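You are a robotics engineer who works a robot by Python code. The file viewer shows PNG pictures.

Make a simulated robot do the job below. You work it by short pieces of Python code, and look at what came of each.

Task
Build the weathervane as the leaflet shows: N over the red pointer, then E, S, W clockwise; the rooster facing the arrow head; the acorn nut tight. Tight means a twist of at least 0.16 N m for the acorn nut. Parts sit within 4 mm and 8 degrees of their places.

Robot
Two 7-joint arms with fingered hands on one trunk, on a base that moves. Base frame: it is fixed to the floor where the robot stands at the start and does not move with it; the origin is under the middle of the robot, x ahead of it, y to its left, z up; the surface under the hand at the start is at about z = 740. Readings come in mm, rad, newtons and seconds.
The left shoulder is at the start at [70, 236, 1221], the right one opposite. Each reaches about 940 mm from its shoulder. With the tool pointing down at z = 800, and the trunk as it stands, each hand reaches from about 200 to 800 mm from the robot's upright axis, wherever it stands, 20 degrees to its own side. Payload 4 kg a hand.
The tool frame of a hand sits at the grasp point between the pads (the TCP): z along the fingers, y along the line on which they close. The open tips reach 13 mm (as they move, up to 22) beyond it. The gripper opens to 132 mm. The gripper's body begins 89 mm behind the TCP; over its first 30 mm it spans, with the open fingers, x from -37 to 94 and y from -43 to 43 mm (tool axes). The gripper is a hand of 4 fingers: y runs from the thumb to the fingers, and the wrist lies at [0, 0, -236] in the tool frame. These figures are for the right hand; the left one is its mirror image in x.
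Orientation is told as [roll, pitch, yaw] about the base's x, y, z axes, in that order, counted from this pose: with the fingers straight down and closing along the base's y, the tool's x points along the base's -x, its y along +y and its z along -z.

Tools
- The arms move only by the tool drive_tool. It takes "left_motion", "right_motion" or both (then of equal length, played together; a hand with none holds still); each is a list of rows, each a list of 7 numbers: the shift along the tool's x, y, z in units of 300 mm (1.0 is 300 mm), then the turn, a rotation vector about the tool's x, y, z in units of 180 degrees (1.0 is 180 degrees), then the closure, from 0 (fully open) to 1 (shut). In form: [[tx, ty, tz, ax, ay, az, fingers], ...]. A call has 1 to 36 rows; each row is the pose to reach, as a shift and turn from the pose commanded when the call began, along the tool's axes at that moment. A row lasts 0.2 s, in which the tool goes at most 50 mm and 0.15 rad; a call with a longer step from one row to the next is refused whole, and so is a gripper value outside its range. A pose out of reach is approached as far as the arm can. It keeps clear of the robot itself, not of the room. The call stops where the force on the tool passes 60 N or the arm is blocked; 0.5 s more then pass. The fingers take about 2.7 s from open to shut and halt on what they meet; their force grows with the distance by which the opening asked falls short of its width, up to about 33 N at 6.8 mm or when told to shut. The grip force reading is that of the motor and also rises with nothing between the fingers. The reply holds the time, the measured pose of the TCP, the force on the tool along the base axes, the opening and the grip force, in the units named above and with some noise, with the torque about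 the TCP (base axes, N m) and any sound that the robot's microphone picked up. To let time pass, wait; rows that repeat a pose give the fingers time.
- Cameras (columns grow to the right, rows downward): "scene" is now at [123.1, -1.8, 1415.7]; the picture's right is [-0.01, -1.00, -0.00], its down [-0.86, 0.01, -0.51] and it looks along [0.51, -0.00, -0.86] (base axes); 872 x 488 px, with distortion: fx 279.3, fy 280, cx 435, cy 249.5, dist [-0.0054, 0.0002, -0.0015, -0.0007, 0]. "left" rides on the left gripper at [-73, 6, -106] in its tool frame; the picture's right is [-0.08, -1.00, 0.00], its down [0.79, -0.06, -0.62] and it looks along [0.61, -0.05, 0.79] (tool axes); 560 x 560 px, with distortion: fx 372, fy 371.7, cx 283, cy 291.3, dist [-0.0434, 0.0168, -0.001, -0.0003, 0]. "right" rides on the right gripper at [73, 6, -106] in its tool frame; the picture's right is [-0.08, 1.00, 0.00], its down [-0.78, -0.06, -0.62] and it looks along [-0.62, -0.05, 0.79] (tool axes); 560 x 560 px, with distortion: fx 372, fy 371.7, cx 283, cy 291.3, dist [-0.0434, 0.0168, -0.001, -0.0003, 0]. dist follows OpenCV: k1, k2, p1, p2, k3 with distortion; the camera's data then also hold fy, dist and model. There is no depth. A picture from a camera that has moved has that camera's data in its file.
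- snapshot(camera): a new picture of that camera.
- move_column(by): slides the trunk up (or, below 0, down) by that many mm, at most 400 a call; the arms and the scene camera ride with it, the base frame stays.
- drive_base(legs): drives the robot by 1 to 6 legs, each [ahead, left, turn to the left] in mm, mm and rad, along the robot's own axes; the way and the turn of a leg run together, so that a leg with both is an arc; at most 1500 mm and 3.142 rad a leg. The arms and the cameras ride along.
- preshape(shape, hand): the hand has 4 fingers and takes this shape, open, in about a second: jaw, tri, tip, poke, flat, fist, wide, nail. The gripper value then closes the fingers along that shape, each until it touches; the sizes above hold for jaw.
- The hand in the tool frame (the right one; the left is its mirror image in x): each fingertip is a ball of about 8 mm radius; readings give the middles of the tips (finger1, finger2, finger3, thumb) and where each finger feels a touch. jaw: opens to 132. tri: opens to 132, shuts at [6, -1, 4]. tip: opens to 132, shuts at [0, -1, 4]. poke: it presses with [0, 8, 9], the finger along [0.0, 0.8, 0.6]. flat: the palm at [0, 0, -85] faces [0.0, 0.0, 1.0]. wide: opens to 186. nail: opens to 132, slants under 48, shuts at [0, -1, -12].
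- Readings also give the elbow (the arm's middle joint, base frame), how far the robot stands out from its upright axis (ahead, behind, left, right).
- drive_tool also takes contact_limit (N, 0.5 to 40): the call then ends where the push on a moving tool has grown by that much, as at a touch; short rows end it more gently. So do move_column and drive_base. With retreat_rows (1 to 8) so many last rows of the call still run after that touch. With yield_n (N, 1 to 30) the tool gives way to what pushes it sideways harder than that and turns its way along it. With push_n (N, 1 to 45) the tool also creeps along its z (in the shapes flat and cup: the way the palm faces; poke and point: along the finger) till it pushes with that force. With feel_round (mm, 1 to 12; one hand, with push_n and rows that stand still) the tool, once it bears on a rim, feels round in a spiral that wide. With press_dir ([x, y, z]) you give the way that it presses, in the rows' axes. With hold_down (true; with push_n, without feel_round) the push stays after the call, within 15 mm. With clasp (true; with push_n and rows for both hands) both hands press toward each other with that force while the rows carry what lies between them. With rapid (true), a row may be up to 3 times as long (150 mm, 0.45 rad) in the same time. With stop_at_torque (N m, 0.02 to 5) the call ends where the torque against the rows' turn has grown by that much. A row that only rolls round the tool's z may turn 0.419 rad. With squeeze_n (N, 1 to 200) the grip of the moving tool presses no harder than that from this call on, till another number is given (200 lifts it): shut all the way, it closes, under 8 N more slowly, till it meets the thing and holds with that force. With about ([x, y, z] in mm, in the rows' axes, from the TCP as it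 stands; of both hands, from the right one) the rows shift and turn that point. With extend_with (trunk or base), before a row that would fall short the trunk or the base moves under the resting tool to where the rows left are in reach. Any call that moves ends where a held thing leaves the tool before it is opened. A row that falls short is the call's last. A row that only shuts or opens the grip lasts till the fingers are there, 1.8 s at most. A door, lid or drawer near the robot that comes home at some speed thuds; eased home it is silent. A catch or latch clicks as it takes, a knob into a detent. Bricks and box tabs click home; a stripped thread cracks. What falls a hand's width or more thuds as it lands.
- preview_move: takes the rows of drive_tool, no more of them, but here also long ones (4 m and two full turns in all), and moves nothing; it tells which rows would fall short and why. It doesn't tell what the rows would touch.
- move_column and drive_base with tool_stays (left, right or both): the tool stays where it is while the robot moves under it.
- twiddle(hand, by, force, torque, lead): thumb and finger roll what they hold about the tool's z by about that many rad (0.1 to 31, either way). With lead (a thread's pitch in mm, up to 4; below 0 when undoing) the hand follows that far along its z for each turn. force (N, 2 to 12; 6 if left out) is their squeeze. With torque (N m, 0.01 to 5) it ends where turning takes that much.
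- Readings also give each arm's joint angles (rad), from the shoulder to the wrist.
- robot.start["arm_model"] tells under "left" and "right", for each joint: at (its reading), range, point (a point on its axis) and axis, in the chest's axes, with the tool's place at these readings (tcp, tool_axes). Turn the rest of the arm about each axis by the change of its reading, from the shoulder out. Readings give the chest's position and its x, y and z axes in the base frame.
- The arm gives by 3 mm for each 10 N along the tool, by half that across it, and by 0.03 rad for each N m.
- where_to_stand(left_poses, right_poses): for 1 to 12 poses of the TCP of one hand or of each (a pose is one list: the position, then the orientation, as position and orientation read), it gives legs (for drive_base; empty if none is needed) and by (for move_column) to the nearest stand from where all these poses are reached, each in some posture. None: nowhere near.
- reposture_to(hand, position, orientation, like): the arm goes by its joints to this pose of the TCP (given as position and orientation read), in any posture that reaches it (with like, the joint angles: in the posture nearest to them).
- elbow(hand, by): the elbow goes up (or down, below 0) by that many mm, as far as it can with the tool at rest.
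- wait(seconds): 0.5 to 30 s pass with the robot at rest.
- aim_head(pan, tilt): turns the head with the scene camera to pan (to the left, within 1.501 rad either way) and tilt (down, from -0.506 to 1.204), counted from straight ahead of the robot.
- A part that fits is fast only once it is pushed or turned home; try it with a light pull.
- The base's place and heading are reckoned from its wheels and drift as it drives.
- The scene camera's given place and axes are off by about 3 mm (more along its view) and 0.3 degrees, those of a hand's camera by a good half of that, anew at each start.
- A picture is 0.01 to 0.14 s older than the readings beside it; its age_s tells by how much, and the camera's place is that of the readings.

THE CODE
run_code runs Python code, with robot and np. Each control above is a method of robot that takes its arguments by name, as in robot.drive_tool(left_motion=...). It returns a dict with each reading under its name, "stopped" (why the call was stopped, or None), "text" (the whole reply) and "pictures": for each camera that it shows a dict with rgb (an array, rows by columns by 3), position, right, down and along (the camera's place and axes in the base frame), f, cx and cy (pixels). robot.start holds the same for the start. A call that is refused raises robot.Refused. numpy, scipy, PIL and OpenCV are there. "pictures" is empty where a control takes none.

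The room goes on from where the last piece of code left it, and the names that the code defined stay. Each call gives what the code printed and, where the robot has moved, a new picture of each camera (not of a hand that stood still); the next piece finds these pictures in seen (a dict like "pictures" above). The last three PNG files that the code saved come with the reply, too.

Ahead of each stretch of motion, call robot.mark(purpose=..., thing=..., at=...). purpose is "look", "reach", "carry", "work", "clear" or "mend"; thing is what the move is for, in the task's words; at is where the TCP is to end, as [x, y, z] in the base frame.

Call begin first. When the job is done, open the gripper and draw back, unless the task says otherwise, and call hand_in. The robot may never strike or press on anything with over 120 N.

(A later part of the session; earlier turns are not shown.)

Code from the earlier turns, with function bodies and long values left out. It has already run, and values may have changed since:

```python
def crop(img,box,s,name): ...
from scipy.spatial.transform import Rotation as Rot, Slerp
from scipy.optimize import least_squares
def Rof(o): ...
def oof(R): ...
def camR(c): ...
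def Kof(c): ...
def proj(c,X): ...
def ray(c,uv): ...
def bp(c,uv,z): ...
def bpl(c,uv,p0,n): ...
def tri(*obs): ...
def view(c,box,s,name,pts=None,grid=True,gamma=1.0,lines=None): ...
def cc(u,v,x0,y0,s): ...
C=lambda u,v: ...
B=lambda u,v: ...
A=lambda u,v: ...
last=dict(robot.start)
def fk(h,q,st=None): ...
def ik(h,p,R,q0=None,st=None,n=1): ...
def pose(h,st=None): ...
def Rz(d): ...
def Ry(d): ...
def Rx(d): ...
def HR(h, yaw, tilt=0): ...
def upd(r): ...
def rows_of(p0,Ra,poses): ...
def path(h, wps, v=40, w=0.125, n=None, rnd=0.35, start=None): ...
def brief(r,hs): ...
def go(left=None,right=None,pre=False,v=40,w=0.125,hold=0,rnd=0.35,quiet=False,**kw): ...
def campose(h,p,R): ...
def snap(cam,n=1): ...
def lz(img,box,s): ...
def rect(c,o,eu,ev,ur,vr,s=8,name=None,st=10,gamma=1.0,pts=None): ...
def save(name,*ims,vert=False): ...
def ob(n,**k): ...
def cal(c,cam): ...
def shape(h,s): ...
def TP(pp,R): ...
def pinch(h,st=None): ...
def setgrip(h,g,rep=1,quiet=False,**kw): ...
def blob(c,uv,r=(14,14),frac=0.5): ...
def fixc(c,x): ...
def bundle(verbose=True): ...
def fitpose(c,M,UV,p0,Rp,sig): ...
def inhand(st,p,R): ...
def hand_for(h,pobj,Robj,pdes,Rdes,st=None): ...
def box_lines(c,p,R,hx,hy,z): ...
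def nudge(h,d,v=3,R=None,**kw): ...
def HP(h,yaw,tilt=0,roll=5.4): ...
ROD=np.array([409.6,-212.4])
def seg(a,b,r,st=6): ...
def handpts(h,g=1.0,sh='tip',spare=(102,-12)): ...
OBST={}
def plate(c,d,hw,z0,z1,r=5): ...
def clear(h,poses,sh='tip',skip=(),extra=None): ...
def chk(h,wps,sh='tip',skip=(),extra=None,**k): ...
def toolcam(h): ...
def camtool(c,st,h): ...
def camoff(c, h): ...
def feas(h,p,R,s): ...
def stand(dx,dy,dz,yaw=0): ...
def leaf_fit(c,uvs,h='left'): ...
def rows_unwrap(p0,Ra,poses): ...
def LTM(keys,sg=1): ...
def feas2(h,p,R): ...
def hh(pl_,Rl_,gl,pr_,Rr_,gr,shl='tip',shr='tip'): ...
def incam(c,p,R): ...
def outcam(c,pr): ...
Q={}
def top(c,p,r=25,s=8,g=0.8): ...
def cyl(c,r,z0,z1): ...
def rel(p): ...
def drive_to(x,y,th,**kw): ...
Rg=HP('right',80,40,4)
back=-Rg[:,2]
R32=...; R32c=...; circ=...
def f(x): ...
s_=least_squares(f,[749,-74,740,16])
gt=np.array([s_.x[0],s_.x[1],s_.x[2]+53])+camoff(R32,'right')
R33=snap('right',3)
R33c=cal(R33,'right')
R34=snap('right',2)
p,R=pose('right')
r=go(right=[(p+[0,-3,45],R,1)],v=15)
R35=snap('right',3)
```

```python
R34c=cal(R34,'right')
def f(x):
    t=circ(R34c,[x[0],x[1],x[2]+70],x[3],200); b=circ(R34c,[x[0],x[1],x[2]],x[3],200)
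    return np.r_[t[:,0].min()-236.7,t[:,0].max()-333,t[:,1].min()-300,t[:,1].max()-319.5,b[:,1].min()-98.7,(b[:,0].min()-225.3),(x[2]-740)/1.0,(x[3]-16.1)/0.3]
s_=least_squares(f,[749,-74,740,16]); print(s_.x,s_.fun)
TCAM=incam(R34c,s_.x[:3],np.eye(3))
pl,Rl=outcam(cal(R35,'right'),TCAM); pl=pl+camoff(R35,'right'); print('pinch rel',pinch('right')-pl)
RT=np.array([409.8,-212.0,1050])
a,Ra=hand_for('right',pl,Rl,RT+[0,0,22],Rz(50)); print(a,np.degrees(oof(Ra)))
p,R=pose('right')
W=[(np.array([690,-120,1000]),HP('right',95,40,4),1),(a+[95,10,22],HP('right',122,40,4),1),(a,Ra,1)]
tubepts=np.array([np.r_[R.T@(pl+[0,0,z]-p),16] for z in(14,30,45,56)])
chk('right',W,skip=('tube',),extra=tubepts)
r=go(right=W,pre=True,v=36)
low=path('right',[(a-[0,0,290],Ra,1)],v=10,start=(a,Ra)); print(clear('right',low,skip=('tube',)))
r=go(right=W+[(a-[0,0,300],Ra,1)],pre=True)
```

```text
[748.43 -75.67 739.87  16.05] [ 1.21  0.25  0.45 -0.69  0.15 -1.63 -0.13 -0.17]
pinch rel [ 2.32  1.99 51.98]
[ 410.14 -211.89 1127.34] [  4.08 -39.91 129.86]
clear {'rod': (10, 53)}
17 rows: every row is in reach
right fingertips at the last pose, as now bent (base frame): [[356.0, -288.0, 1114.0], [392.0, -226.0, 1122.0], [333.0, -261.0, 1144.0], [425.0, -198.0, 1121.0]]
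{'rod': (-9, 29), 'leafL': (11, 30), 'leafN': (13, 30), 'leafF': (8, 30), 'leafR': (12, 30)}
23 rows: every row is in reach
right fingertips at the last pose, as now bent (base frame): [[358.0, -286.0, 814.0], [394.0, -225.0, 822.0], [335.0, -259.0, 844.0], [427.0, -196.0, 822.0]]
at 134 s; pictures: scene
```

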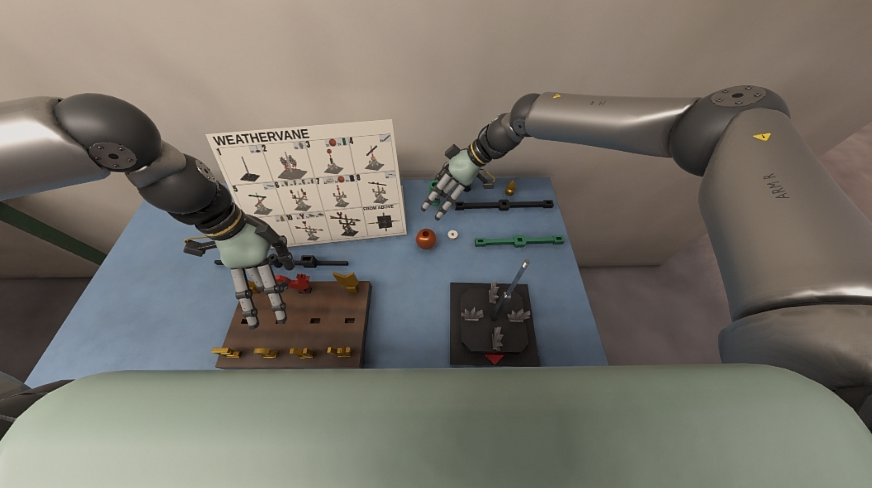

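```python
r=go(right=W,v=36)
R36=snap('right',4);R36c=cal(R36,'right');S36=snap('scene',6);S36c=cal(S36,'scene')
pl,Rl=outcam(R36c,TCAM); print(pl,Rot.from_matrix(Rl).as_euler('xyz',degrees=True),camoff(R36,'right'))
save('a.png',view(R36,(200,0,340,200),5,None,gamma=0.7,pts=proj(R36c,[RT,RT-[0,0,30]])),view(S36,(500,215,570,295),10,None,gamma=0.8,lines=[circ(S36c,pl,16),circ(S36c,pl+[0,0,70],16)],pts=proj(S36c,[RT])))
```

```text
right p [ 408.2 -217.2 1123.5] o [  3.78 -39.99 130.18] F [0.1, 0.1, -1.0] T [0.0, 0.02, 0.0] w 26.6 g 14.0 q [ 2.4   0.97 -2.06  2.22 -0.97  1.1  -0.75]
  | right_touch: [-, [0.2, 15.5, 5.0], -, [0.5, -16.2, 3.3]]
  | right joints allow a turn about the tool's z of: [3.84, -2.269]
[ 408.82 -215.71 1069.55] [ 0.04 -0.26 49.95] [-0.53 -1.12 -1.38]
at 138 s; pictures: scene, right, a.png
```

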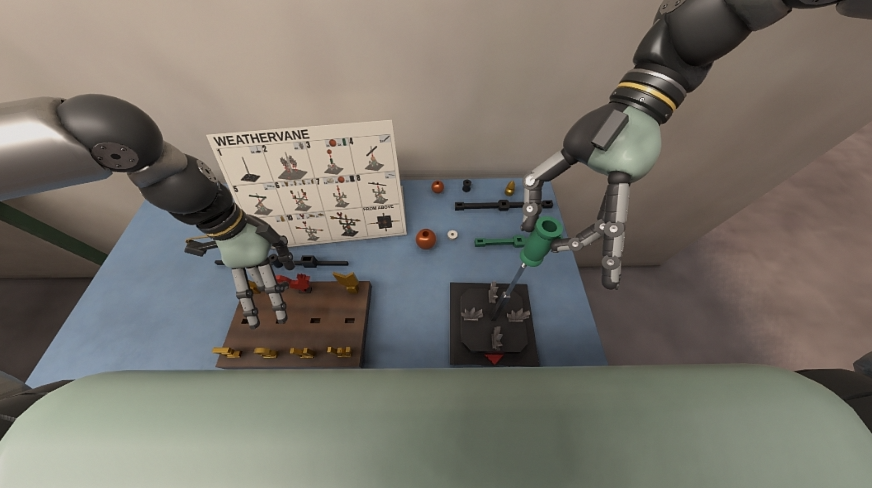

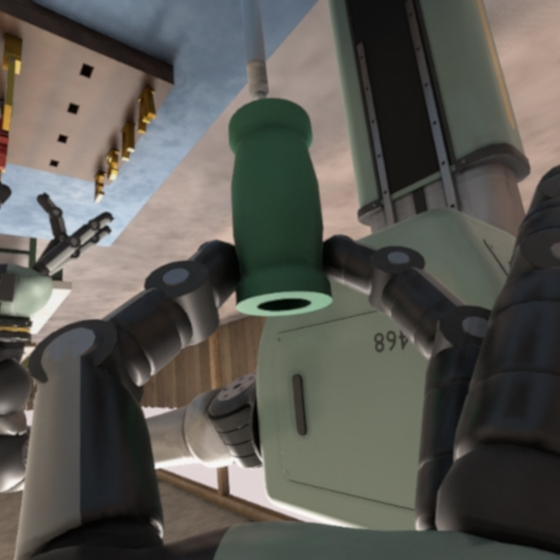

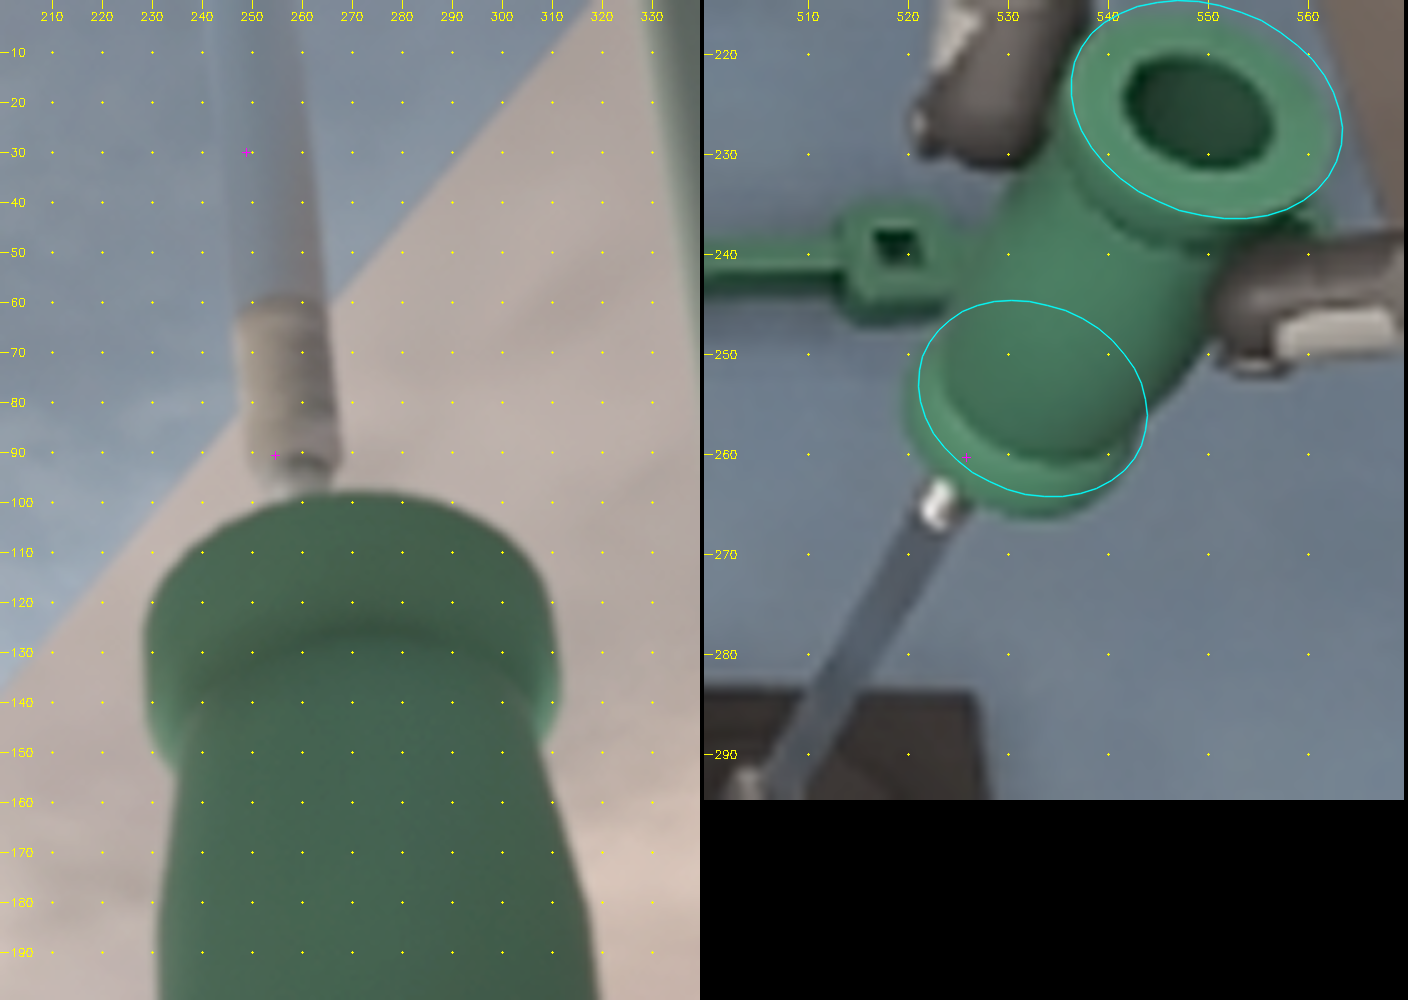

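```python
view(R36,(225,270,345,330),8,'a.png',gamma=0.7)
def circR(c,p,R,z,r,n=200):
    t=np.linspace(0,2*np.pi,n); return proj(c,np.array(p)+np.c_[r*np.cos(t),r*np.sin(t),0*t+z]@R.T)
def f(x):
    R=Rot.from_rotvec([x[3],x[4],0]).as_matrix(); p=x[:3]; o=x[5:8]; rd=x[8:11]
    t=circR(R36c,p,R,70,16.05);b=circR(R36c,p,R,0,16.05)
    bs=circR(S36c,p+o,R,0,16.05)
    return np.r_[t[:,0].min()-237.5,t[:,0].max()-332.3,t[:,1].min()-291,t[:,1].max()-316,b[:,1].min()-97.5,b[:,0].min()-228.2,
      (proj(S36c,p+o+R@[0,0,70])[0]-[549,225.8])*2,(bs[:,1].max()-266.5)*2,(bs[:,0].min()-519.6)*2,o/1.5,
      proj(R36c,rd)[0]-[256,62.5],(proj(S36c,rd+o)[0]-[522.6,265.8])*2]
s_=least_squares(f,np.r_[pl,0,0,0,0,0,RT-[0,0,14]]); print(s_.x[:3],np.degrees(s_.x[3:5]),s_.x[5:8],s_.x[8:],s_.fun)
tp_=s_.x[:3];tR_=Rot.from_rotvec([*s_.x[3:5],0]).as_matrix();rd=s_.x[8:]
print('pinch rel',tR_.T@(pinch('right')-camoff(R36,'right')-tp_),last['right_fingertips'])
```

```text
[ 405.93 -214.48 1067.81] [1.92 2.83] [ 0.2   0.84 -0.34] [ 407.78 -212.05 1035.46] [-0.63  0.65  0.36 -0.91  0.36  0.07  0.25 -0.06 -0.18 -0.31  0.13  0.56 -0.23 -0.22  0.05  0.31  0.28]
pinch rel [-0.16  3.09 53.71] [[22.4, 86.5, -0.5], [0.3, 19.7, 4.6], [-22.7, 86.9, -0.4], [0.3, -23.5, 3.4]]
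at 138 s; pictures: a.png
```

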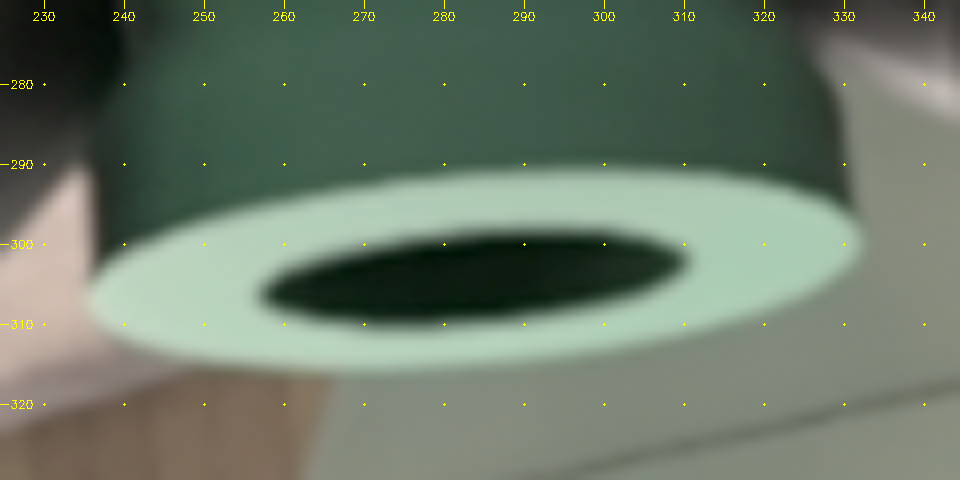

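```python
a,Ra=hand_for('right',tp_,tR_,np.r_[rd[:2],1062],np.eye(3)); print(a,np.degrees(oof(Ra)))
TCAM=incam(R36c,tp_,tR_)
r=go(right=[(a,Ra,1)],v=5,w=0.04,quiet=True)
r=go(right=[(pose('right')[0]*0+a-[0,0,122],Ra,1)],v=10,contact_limit=2.5)
R37=snap('right',4);R37c=cal(R37,'right');S37=snap('scene',6);S37c=cal(S37,'scene')
pl,Rl=outcam(R37c,TCAM); print(pl,Rot.from_matrix(Rl).as_euler('xyz',degrees=True),camoff(R37,'right'))
save('a.png',view(R37,(200,0,350,380),3,None,gamma=0.7,lines=[circR(R37c,pl,Rl,0,16),circR(R37c,pl,Rl,70,16)]),view(S37,(480,250,550,330),10,None,gamma=0.8,lines=[circR(S37c,pl,Rl,0,16),circR(S37c,pl,Rl,70,16)]))
```

```text
[ 407.3  -212.91 1117.8 ] [  2.63 -36.7  130.89]
right p [ 408.6 -211.7  998.6] o [  2.41 -36.73 131.15] F [-0.1, -0.4, -0.8] T [0.0, -0.01, 0.03] w 26.5 g 13.8 q [ 2.17  0.94 -2.17  2.29 -0.89  0.73 -0.85]
  | right_touch: [-, [-0.2, 15.3, 4.9], -, [0.0, -15.2, 3.4]]
  | right joints allow a turn about the tool's z of: [3.84, -2.094]
[ 407.   -212.17  941.53] [ 0.14 -0.09  0.18] [ 1.61  0.23 -0.07]
at 145 s; pictures: scene, right, a.png
```

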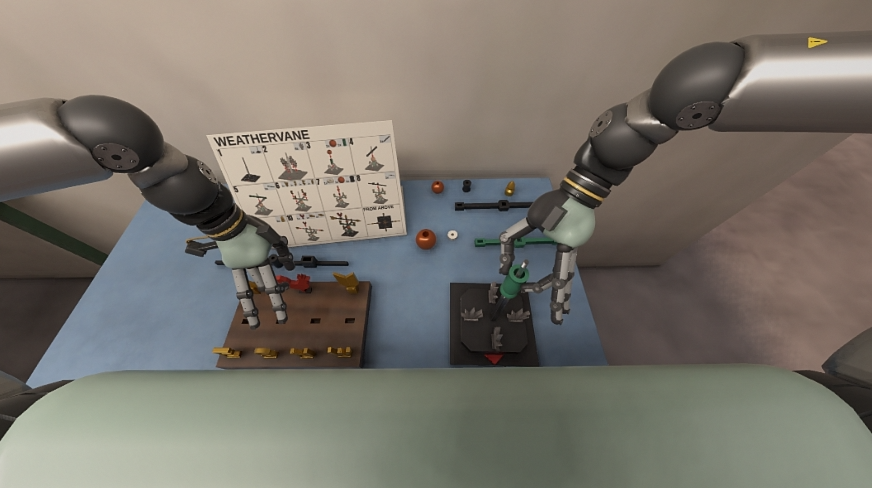

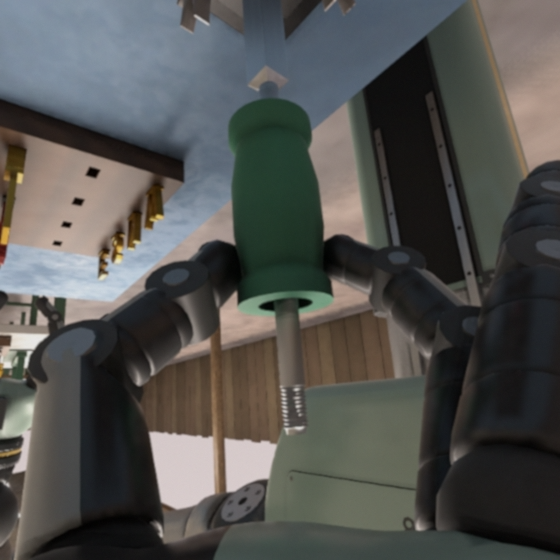

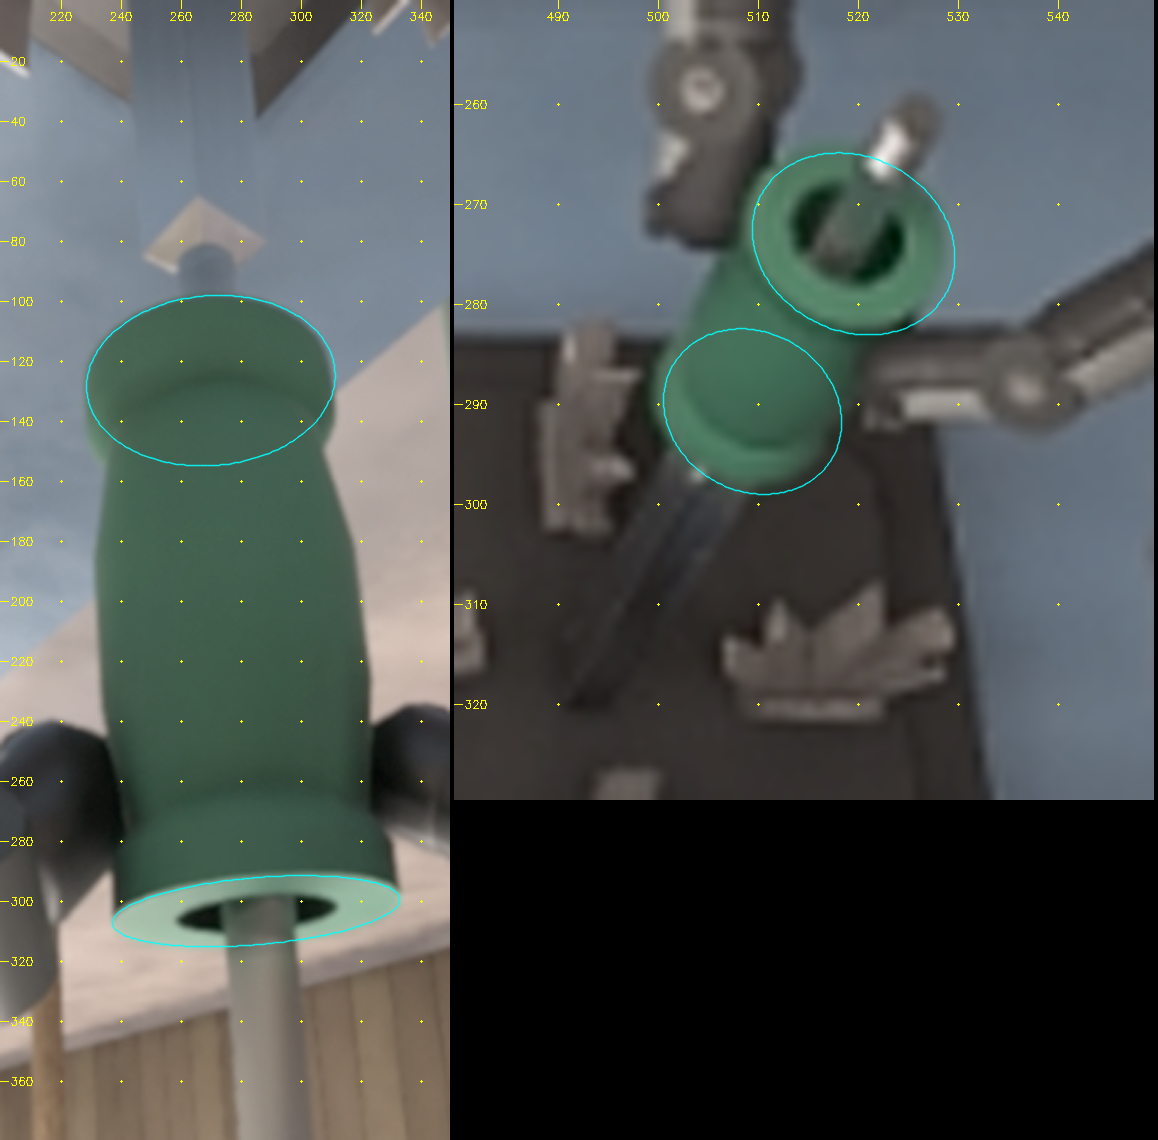

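```python
SQ=bp(R37c,(267.5,82.8),921); print('square',SQ,bp(R37c,(247,85.5),921),bp(R37c,(288,80),921),bp(R37c,(265.5,65),921))
p,R=pose('right')
r=go(right=[(p+[0.3,0.3,-15],R,1),(p+[0.3,0.3,-175],R,1)],v=7,contact_limit=3.5)
R38=snap('right',3);R38c=cal(R38,'right');pl,Rl=outcam(R38c,TCAM); print(pl)
```

```text
square [ 407.94 -214.07  921.  ] [ 413.92 -208.35  921.  ] [ 402.05 -219.8   921.  ] [ 413.61 -220.4   921.  ]
right p [ 408.6 -212.1  827. ] o [  2.41 -36.73 131.15] F [-0.1, -0.2, 1.3] T [-0.02, 0.0, 0.01] w 26.5 g 14.0 q [ 1.67  0.86 -2.17  2.1  -0.84  0.4  -1.11]
STOPPED stopped in row 27 (right hand): the force on the tool changed by as much as was asked; the commanded pose now lies on the row's line, as far along as the tool got
  | right_touch: [-, [0.3, 14.9, 4.7], -, [0.3, -15.0, 3.4]]
  | right joints allow a turn about the tool's z of: [4.189, -1.92]
  | stopped in row 27 (right hand): the force on the tool changed by as much as was asked; the commanded pose now lies on the row's line, as far along as the tool got
[ 408.09 -212.95  771.06]
at 153 s; pictures: scene, right
```

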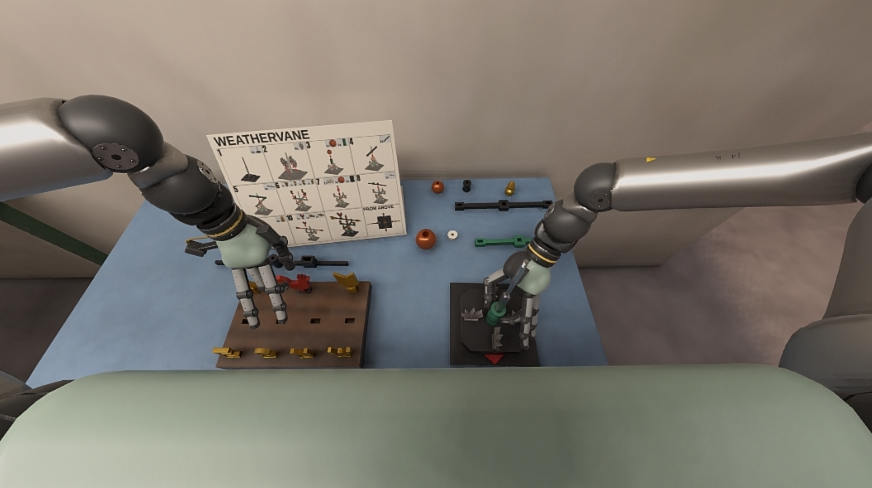

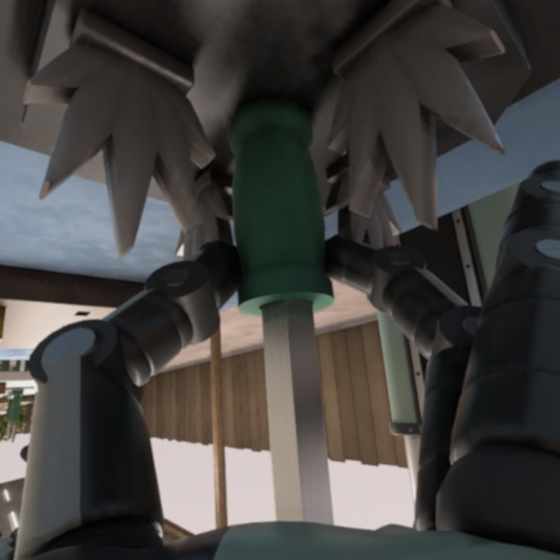

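```python
ROD=np.array([408.4,-212.5])
OBST['rod']=np.array(seg([*ROD,770],[*ROD,922],8.5)+seg([*ROD,922],[*ROD,1056],4.5)); OBST['tube']=cyl(ROD,16,770,840)
p,R=pose('right'); back=-R[:,2]
robot.mark(purpose='clear',thing='green sleeve',at=list(p+back*70))
setgrip('right',0.7,quiet=True)
Rg=HP('right',80,38,2); gb=np.r_[Q['ball'][:2]+[-0.5,-0.5],765.5]; bk=-Rg[:,2]
W=[(p+back*45+[0,0,12],R,0.7),(np.array([545,-225,895]),HP('right',105,37,2),0.5)]
chk('right',W)
r=go(right=W,v=35)
robot.mark(purpose='reach',thing='big ball',at=list(TP(gb,Rg)))
shape('right','jaw')
W=[(TP(gb+bk*55,Rg),Rg,0.35)]
chk('right',W+[(TP(gb,Rg),Rg,0.42)],sh='jaw')
r=go(right=W,v=30)
R39=snap('right',4);R39c=cal(R39,'right')
def sph(c,p,r,n=100):
    d=np.array(p)-c['position'];D=np.linalg.norm(d);d/=D;u=np.cross(d,[0,0,1.]);u/=np.linalg.norm(u);v=np.cross(d,u)
    t=np.linspace(0,2*np.pi,n); return proj(c,np.array(p)-d*r*r/D+r*np.sqrt(1-(r/D)**2)*(np.cos(t)[:,None]*u+np.sin(t)[:,None]*v))
view(R39,(190,90,370,270),5,'a.png',gamma=0.7,lines=[sph(R39c,gb,27),circ(R39c,[*gb[:2],791],9)]);
```

```text
clear {'rod': (10, 0), 'leafL': (8, 0), 'leafN': (8, 0), 'leafF': (8, 1), 'leafR': (10, 1), 'tube': (3, 1)}
right p [ 546.  -228.2  894.2] o [  2.52 -36.84 104.56] F [0.3, 0.5, 0.1] T [0.04, -0.01, 0.0] w 64.2 g 0.0 q [ 1.75  0.95 -2.04  1.91 -0.83  0.51 -0.8 ]
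  | right joints allow a turn about the tool's z of: [3.84, -2.269]
[[23.3, 74.8, 5.0], [-0.1, 73.6, 5.3], [-22.9, 75.4, 5.3], [0.5, -72.7, 5.0]] 131.5
clear {'table': (3, 25), 'leafF': (24, 5), 'ball': (11, 25)}
right p [630.4 -88.5 813. ] o [  2.12 -38.1   79.93] F [1.1, -1.1, 0.7] T [0.0, 0.01, 0.02] w 89.9 g 5.3 q [ 1.46  0.63 -1.92  1.71 -0.55  0.12 -0.35]
  | right joints allow a turn about the tool's z of: [3.665, -2.967]
at 159 s; pictures: scene, right, a.png
```

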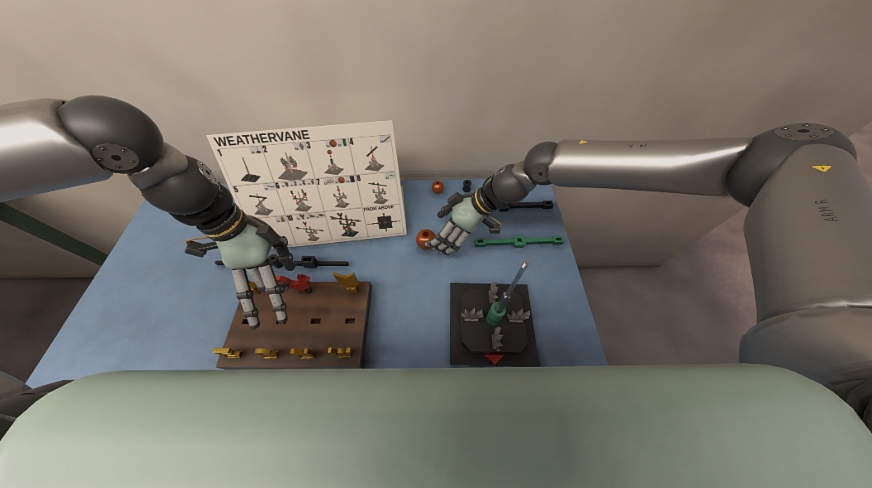

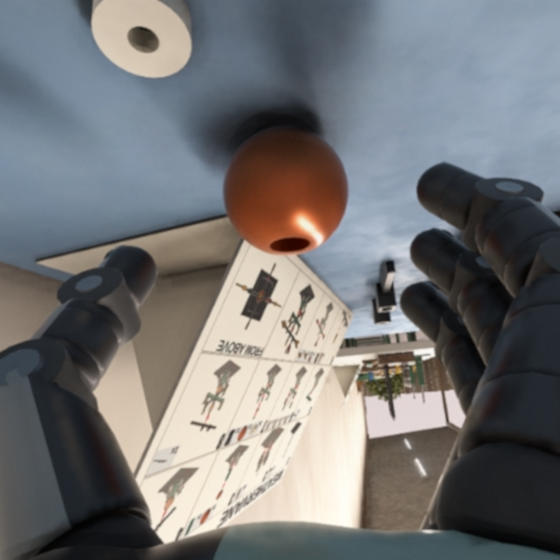

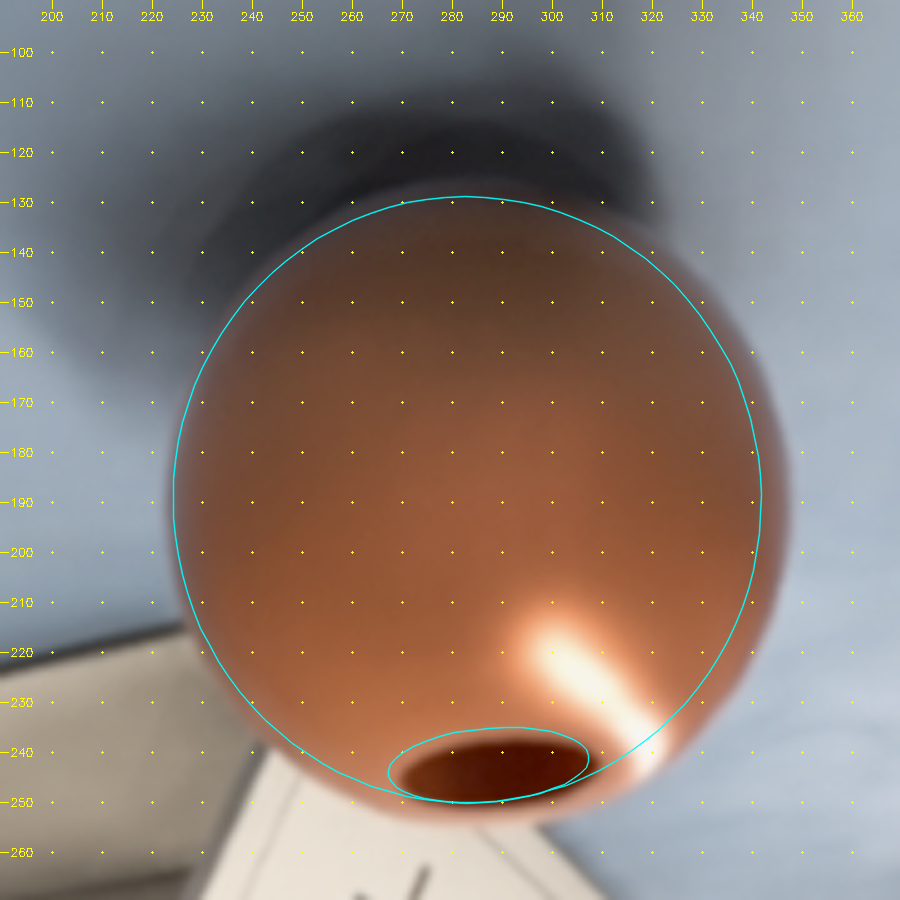

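```python
def f(x):
    s=sph(R39c,x[:3],x[3],300)
    return np.r_[s[:,0].min()-222.7,s[:,0].max()-347.8,s[:,1].min()-125,s[:,1].max()-255,proj(R39c,x[:3]+[0,0,25.7])[0]-[289.5,244.5],(x[2]-765.5)/0.7,(x[1]+53.2)/1.0]
s_=least_squares(f,[*gb,28]); print(s_.x,s_.fun,camoff(R39,'right'))
PJ=np.array([0,-0.5,4.5])
gb=s_.x[:3]+camoff(R39,'right')+[0,0,1.0]; RB=s_.x[3]
r=go(right=[(gb-Rg@PJ+bk*20,Rg,0.4),(gb-Rg@PJ,Rg,0.44)],v=12,contact_limit=3)
print(pinch('right')-gb,r['right_fingertips'])
R40=snap('right',3);R40c=cal(R40,'right')
view(R40,(150,140,430,360),4,'a.png',gamma=0.7,lines=[sph(R40c,s_.x[:3],RB)],pts=proj(R40c,pinch('right')-camoff(R40,'right')));
```

```text
[633.   -52.83 765.92  28.8 ] [-0.35  0.23  0.23 -0.34  0.05 -0.32  0.6   0.37] [-0.55 -1.79 -0.41]
right p [633.  -55.8 769.4] o [  1.78 -37.93  79.81] F [-0.8, -0.3, 0.0] T [0.05, -0.02, -0.04] w 74.1 g 0.0 q [ 1.37  0.53 -1.93  1.6  -0.5   0.07 -0.38]
  | right joints allow a turn about the tool's z of: [3.84, -2.967]
[ 1.44  1.74 -0.59] [[22.6, 44.0, 5.0], [-0.3, 45.5, 4.7], [-22.5, 43.9, 4.7], [-0.2, -46.5, 4.5]]
at 162 s; pictures: scene, right, a.png
```

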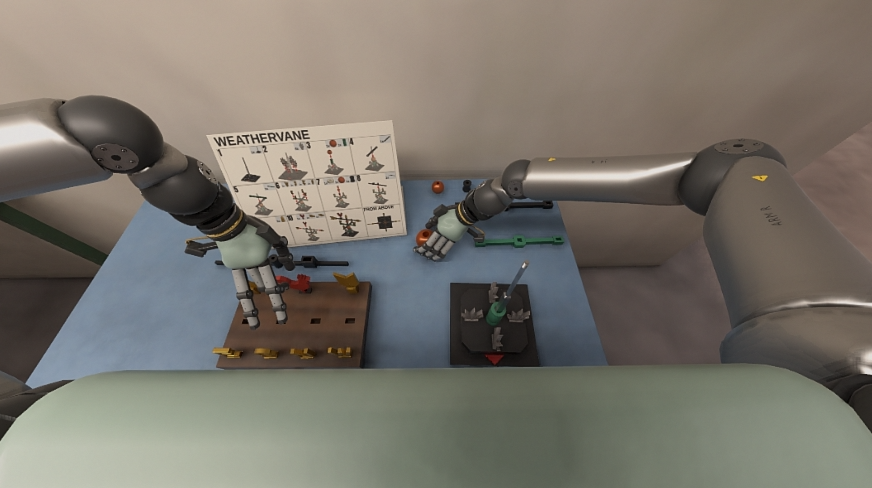

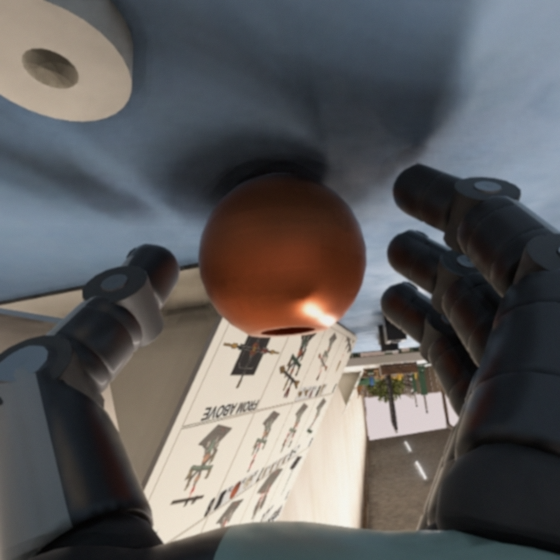

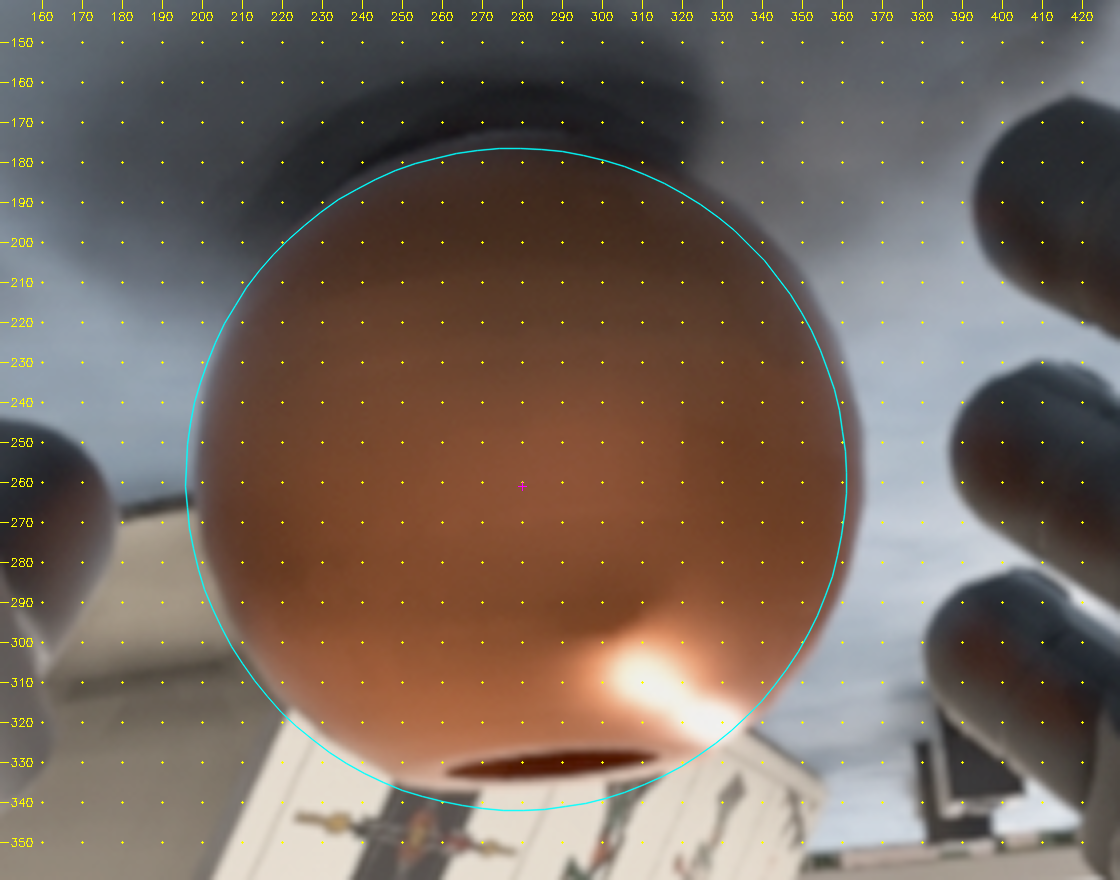

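```python
p,R=pose('right')
r=go(right=[(p+[0,0,-1.2],R,0.5)],quiet=True)
r=setgrip('right',1.0,squeeze_n=18)
R41=snap('right',2)
p,R=pose('right')
robot.mark(purpose='carry',thing='big ball',at=[*ROD,868])
r=go(right=[(p+[0,-3,45],R,1)],v=15); print(r['right_fingertips'])
R42=snap('right',3)
save('a.png',view(R41,(190,160,380,350),4,None,gamma=0.7),view(R42,(190,160,380,350),4,None,gamma=0.7))
```

```text
right p [632.3 -57.  768.5] o [  1.66 -37.93  79.81] F [-0.5, 1.0, -0.3] T [0.04, 0.02, 0.01] w 48.7 g 2.5 q [ 1.37  0.53 -1.93  1.6  -0.5   0.07 -0.38]
  | right_touch: [[19.2, 19.7, 5.0], -, [-18.2, 21.2, 3.5], [-1.3, -28.4, 4.3]]
  | right joints allow a turn about the tool's z of: [3.84, -2.967]
[[23.4, 25.4, 4.6], [0.3, 35.8, 5.2], [-23.0, 26.3, 4.4], [-0.9, -37.4, 3.9]]
right p [634.7 -60.6 814.2] o [  1.43 -37.99  79.81] F [0.2, -0.1, -1.5] T [-0.01, 0.01, 0.02] w 45.3 g 18.4 q [ 1.46  0.57 -1.92  1.69 -0.55  0.08 -0.31]
  | right_touch: [[19.9, 20.0, 4.5], [1.1, 28.6, 4.7], [-19.5, 19.4, 4.4], [-0.9, -27.7, 4.2]]
  | right joints allow a turn about the tool's z of: [3.665, -2.967]
[[23.5, 25.2, 4.8], [-0.2, 33.8, 4.9], [-22.9, 23.8, 4.4], [0.6, -34.3, 3.4]]
at 166 s; pictures: scene, right, a.png
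```

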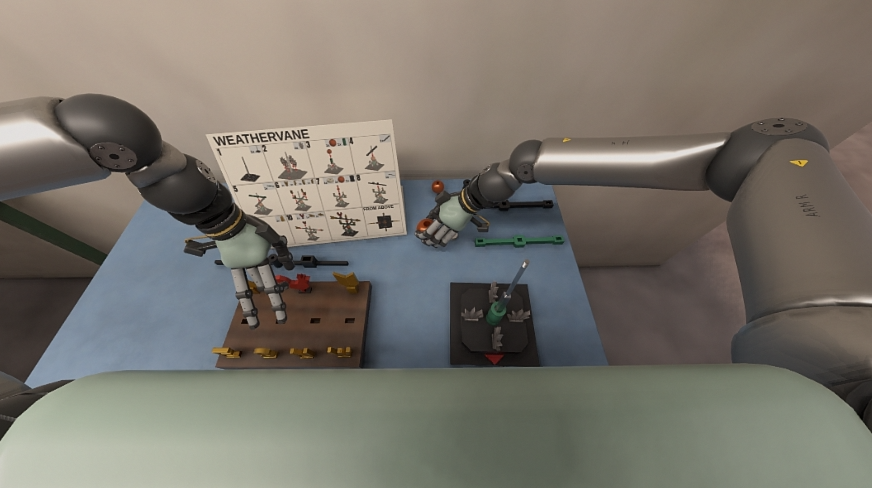

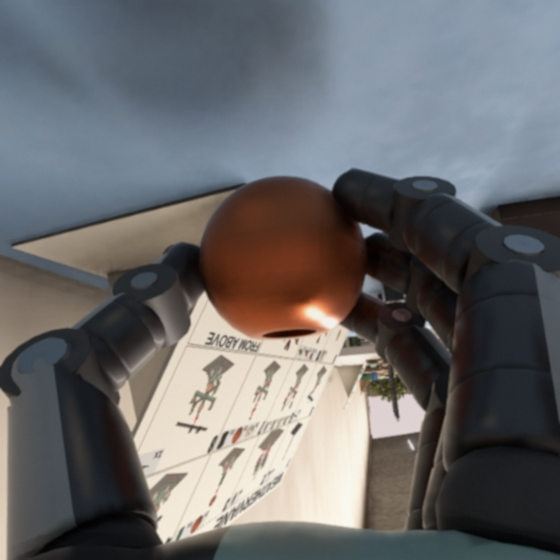

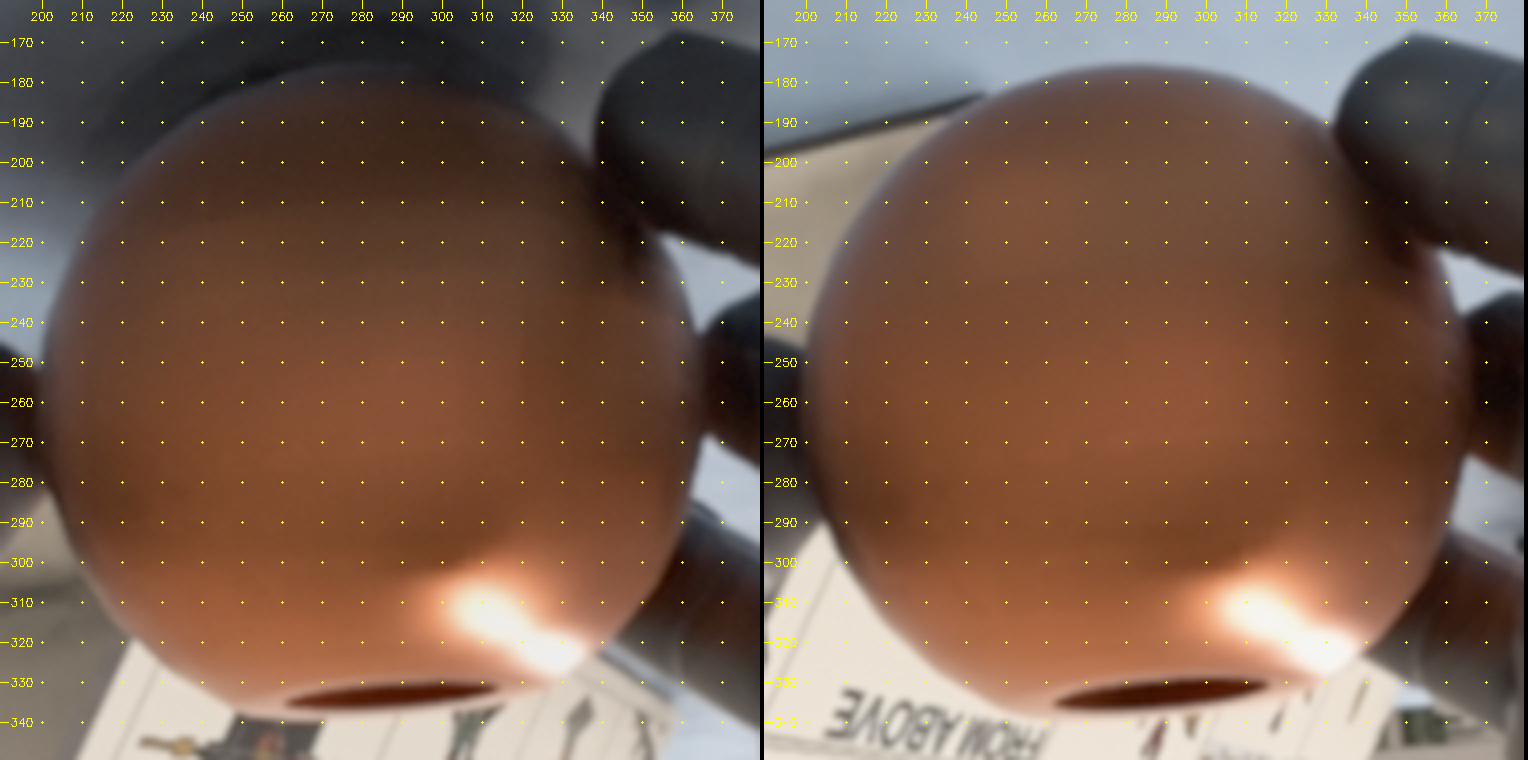

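```python
R42c=cal(R42,'right')
def fitball(c,umin,umax,vmin,hole,hw,hh_,p0,r,hz,rh):
    def f(x):
        R=Rot.from_rotvec([x[3],x[4],0]).as_matrix(); s=sph(c,x[:3],r,300); t=circR(c,x[:3],R,hz,rh)
        return np.r_[s[:,0].min()-umin,s[:,0].max()-umax,s[:,1].min()-vmin,(t.max(0)+t.min(0))/2-hole,np.ptp(t[:,1])-hh_,(x[:3]-p0)/1.5]
    s=least_squares(f,np.r_[p0,0,0]); print('ball',s.x[:3],np.degrees(s.x[3:]),s.fun); return s.x[:3],Rot.from_rotvec([*s.x[3:],0]).as_matrix()
bp_,bR_=fitball(R42c,199.5,365,175.7,np.array([288.5,333.3]),54,8.2,pinch('right')-camoff(R42,'right'),RB,25.7,9)
BCAM=incam(R42c,bp_,bR_)
a,Ra=hand_for('right',bp_+camoff(R42,'right'),bR_,np.r_[ROD+[0.5,3],1099],Rz(50)); print(a,np.degrees(oof(Ra)))
W=[(np.array([600,-105,980]),HP('right',98,38,1.5),1),(a+[85,15,15],HP('right',122,38,1.5),1),(a,Ra,1)]
del OBST['ball']
chk('right',[(w[0],w[1],0.6) for w in W],sh='jaw',extra=np.array([[0,0,4,29.]]))
r=go(right=W,v=36)
R43=snap('right',4);R43c=cal(R43,'right');S43=snap('scene',6);S43c=cal(S43,'scene')
pl,Rl=outcam(R43c,BCAM); print(pl,Rot.from_matrix(Rl).as_euler('xyz',degrees=True),camoff(R43,'right'))
rdp=np.r_[407.8,-212.05,1035.5]
save('a.png',view(R43,(190,60,380,350),3.5,None,gamma=0.7,pts=proj(R43c,[rdp,rdp+[0,0,20]]),lines=[sph(R43c,pl,RB),circR(R43c,pl,Rl,25.7,9)]),view(S43,(500,210,575,290),10,None,gamma=0.8,lines=[sph(S43c,pl,RB),circR(S43c,pl,Rl,25.7,9)],pts=proj(S43c,[rdp,rdp-[0,0,30]])))
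```

```text
ball [633.57 -56.38 810.14] [-0.6  -0.83] [-0.53  0.41  0.45  0.01 -0.44 -0.11 -0.48  0.18 -0.11]
[ 411.05 -211.04 1102.53] [  2.62 -38.43 129.08]
clear {'rod': (10, 47)}
right p [ 411.6 -214.  1102.7] o [  3.04 -38.33 129.14] F [-0.6, 0.4, -1.2] T [0.02, -0.02, 0.02] w 44.5 g 18.2 q [ 2.16  1.02 -1.8   2.24 -1.13  0.99 -0.76]
  | right_touch: [[19.8, 20.0, 4.8], [0.8, 27.8, 5.2], [-19.0, 20.3, 4.5], [-1.3, -27.2, 3.5]]
  | right joints allow a turn about the tool's z of: [3.84, -2.269]
[ 409.06 -211.97 1099.92] [-0.03  0.23 50.44] [ 0.23 -0.62 -0.69]
at 169 s; pictures: scene, right, a.png
```

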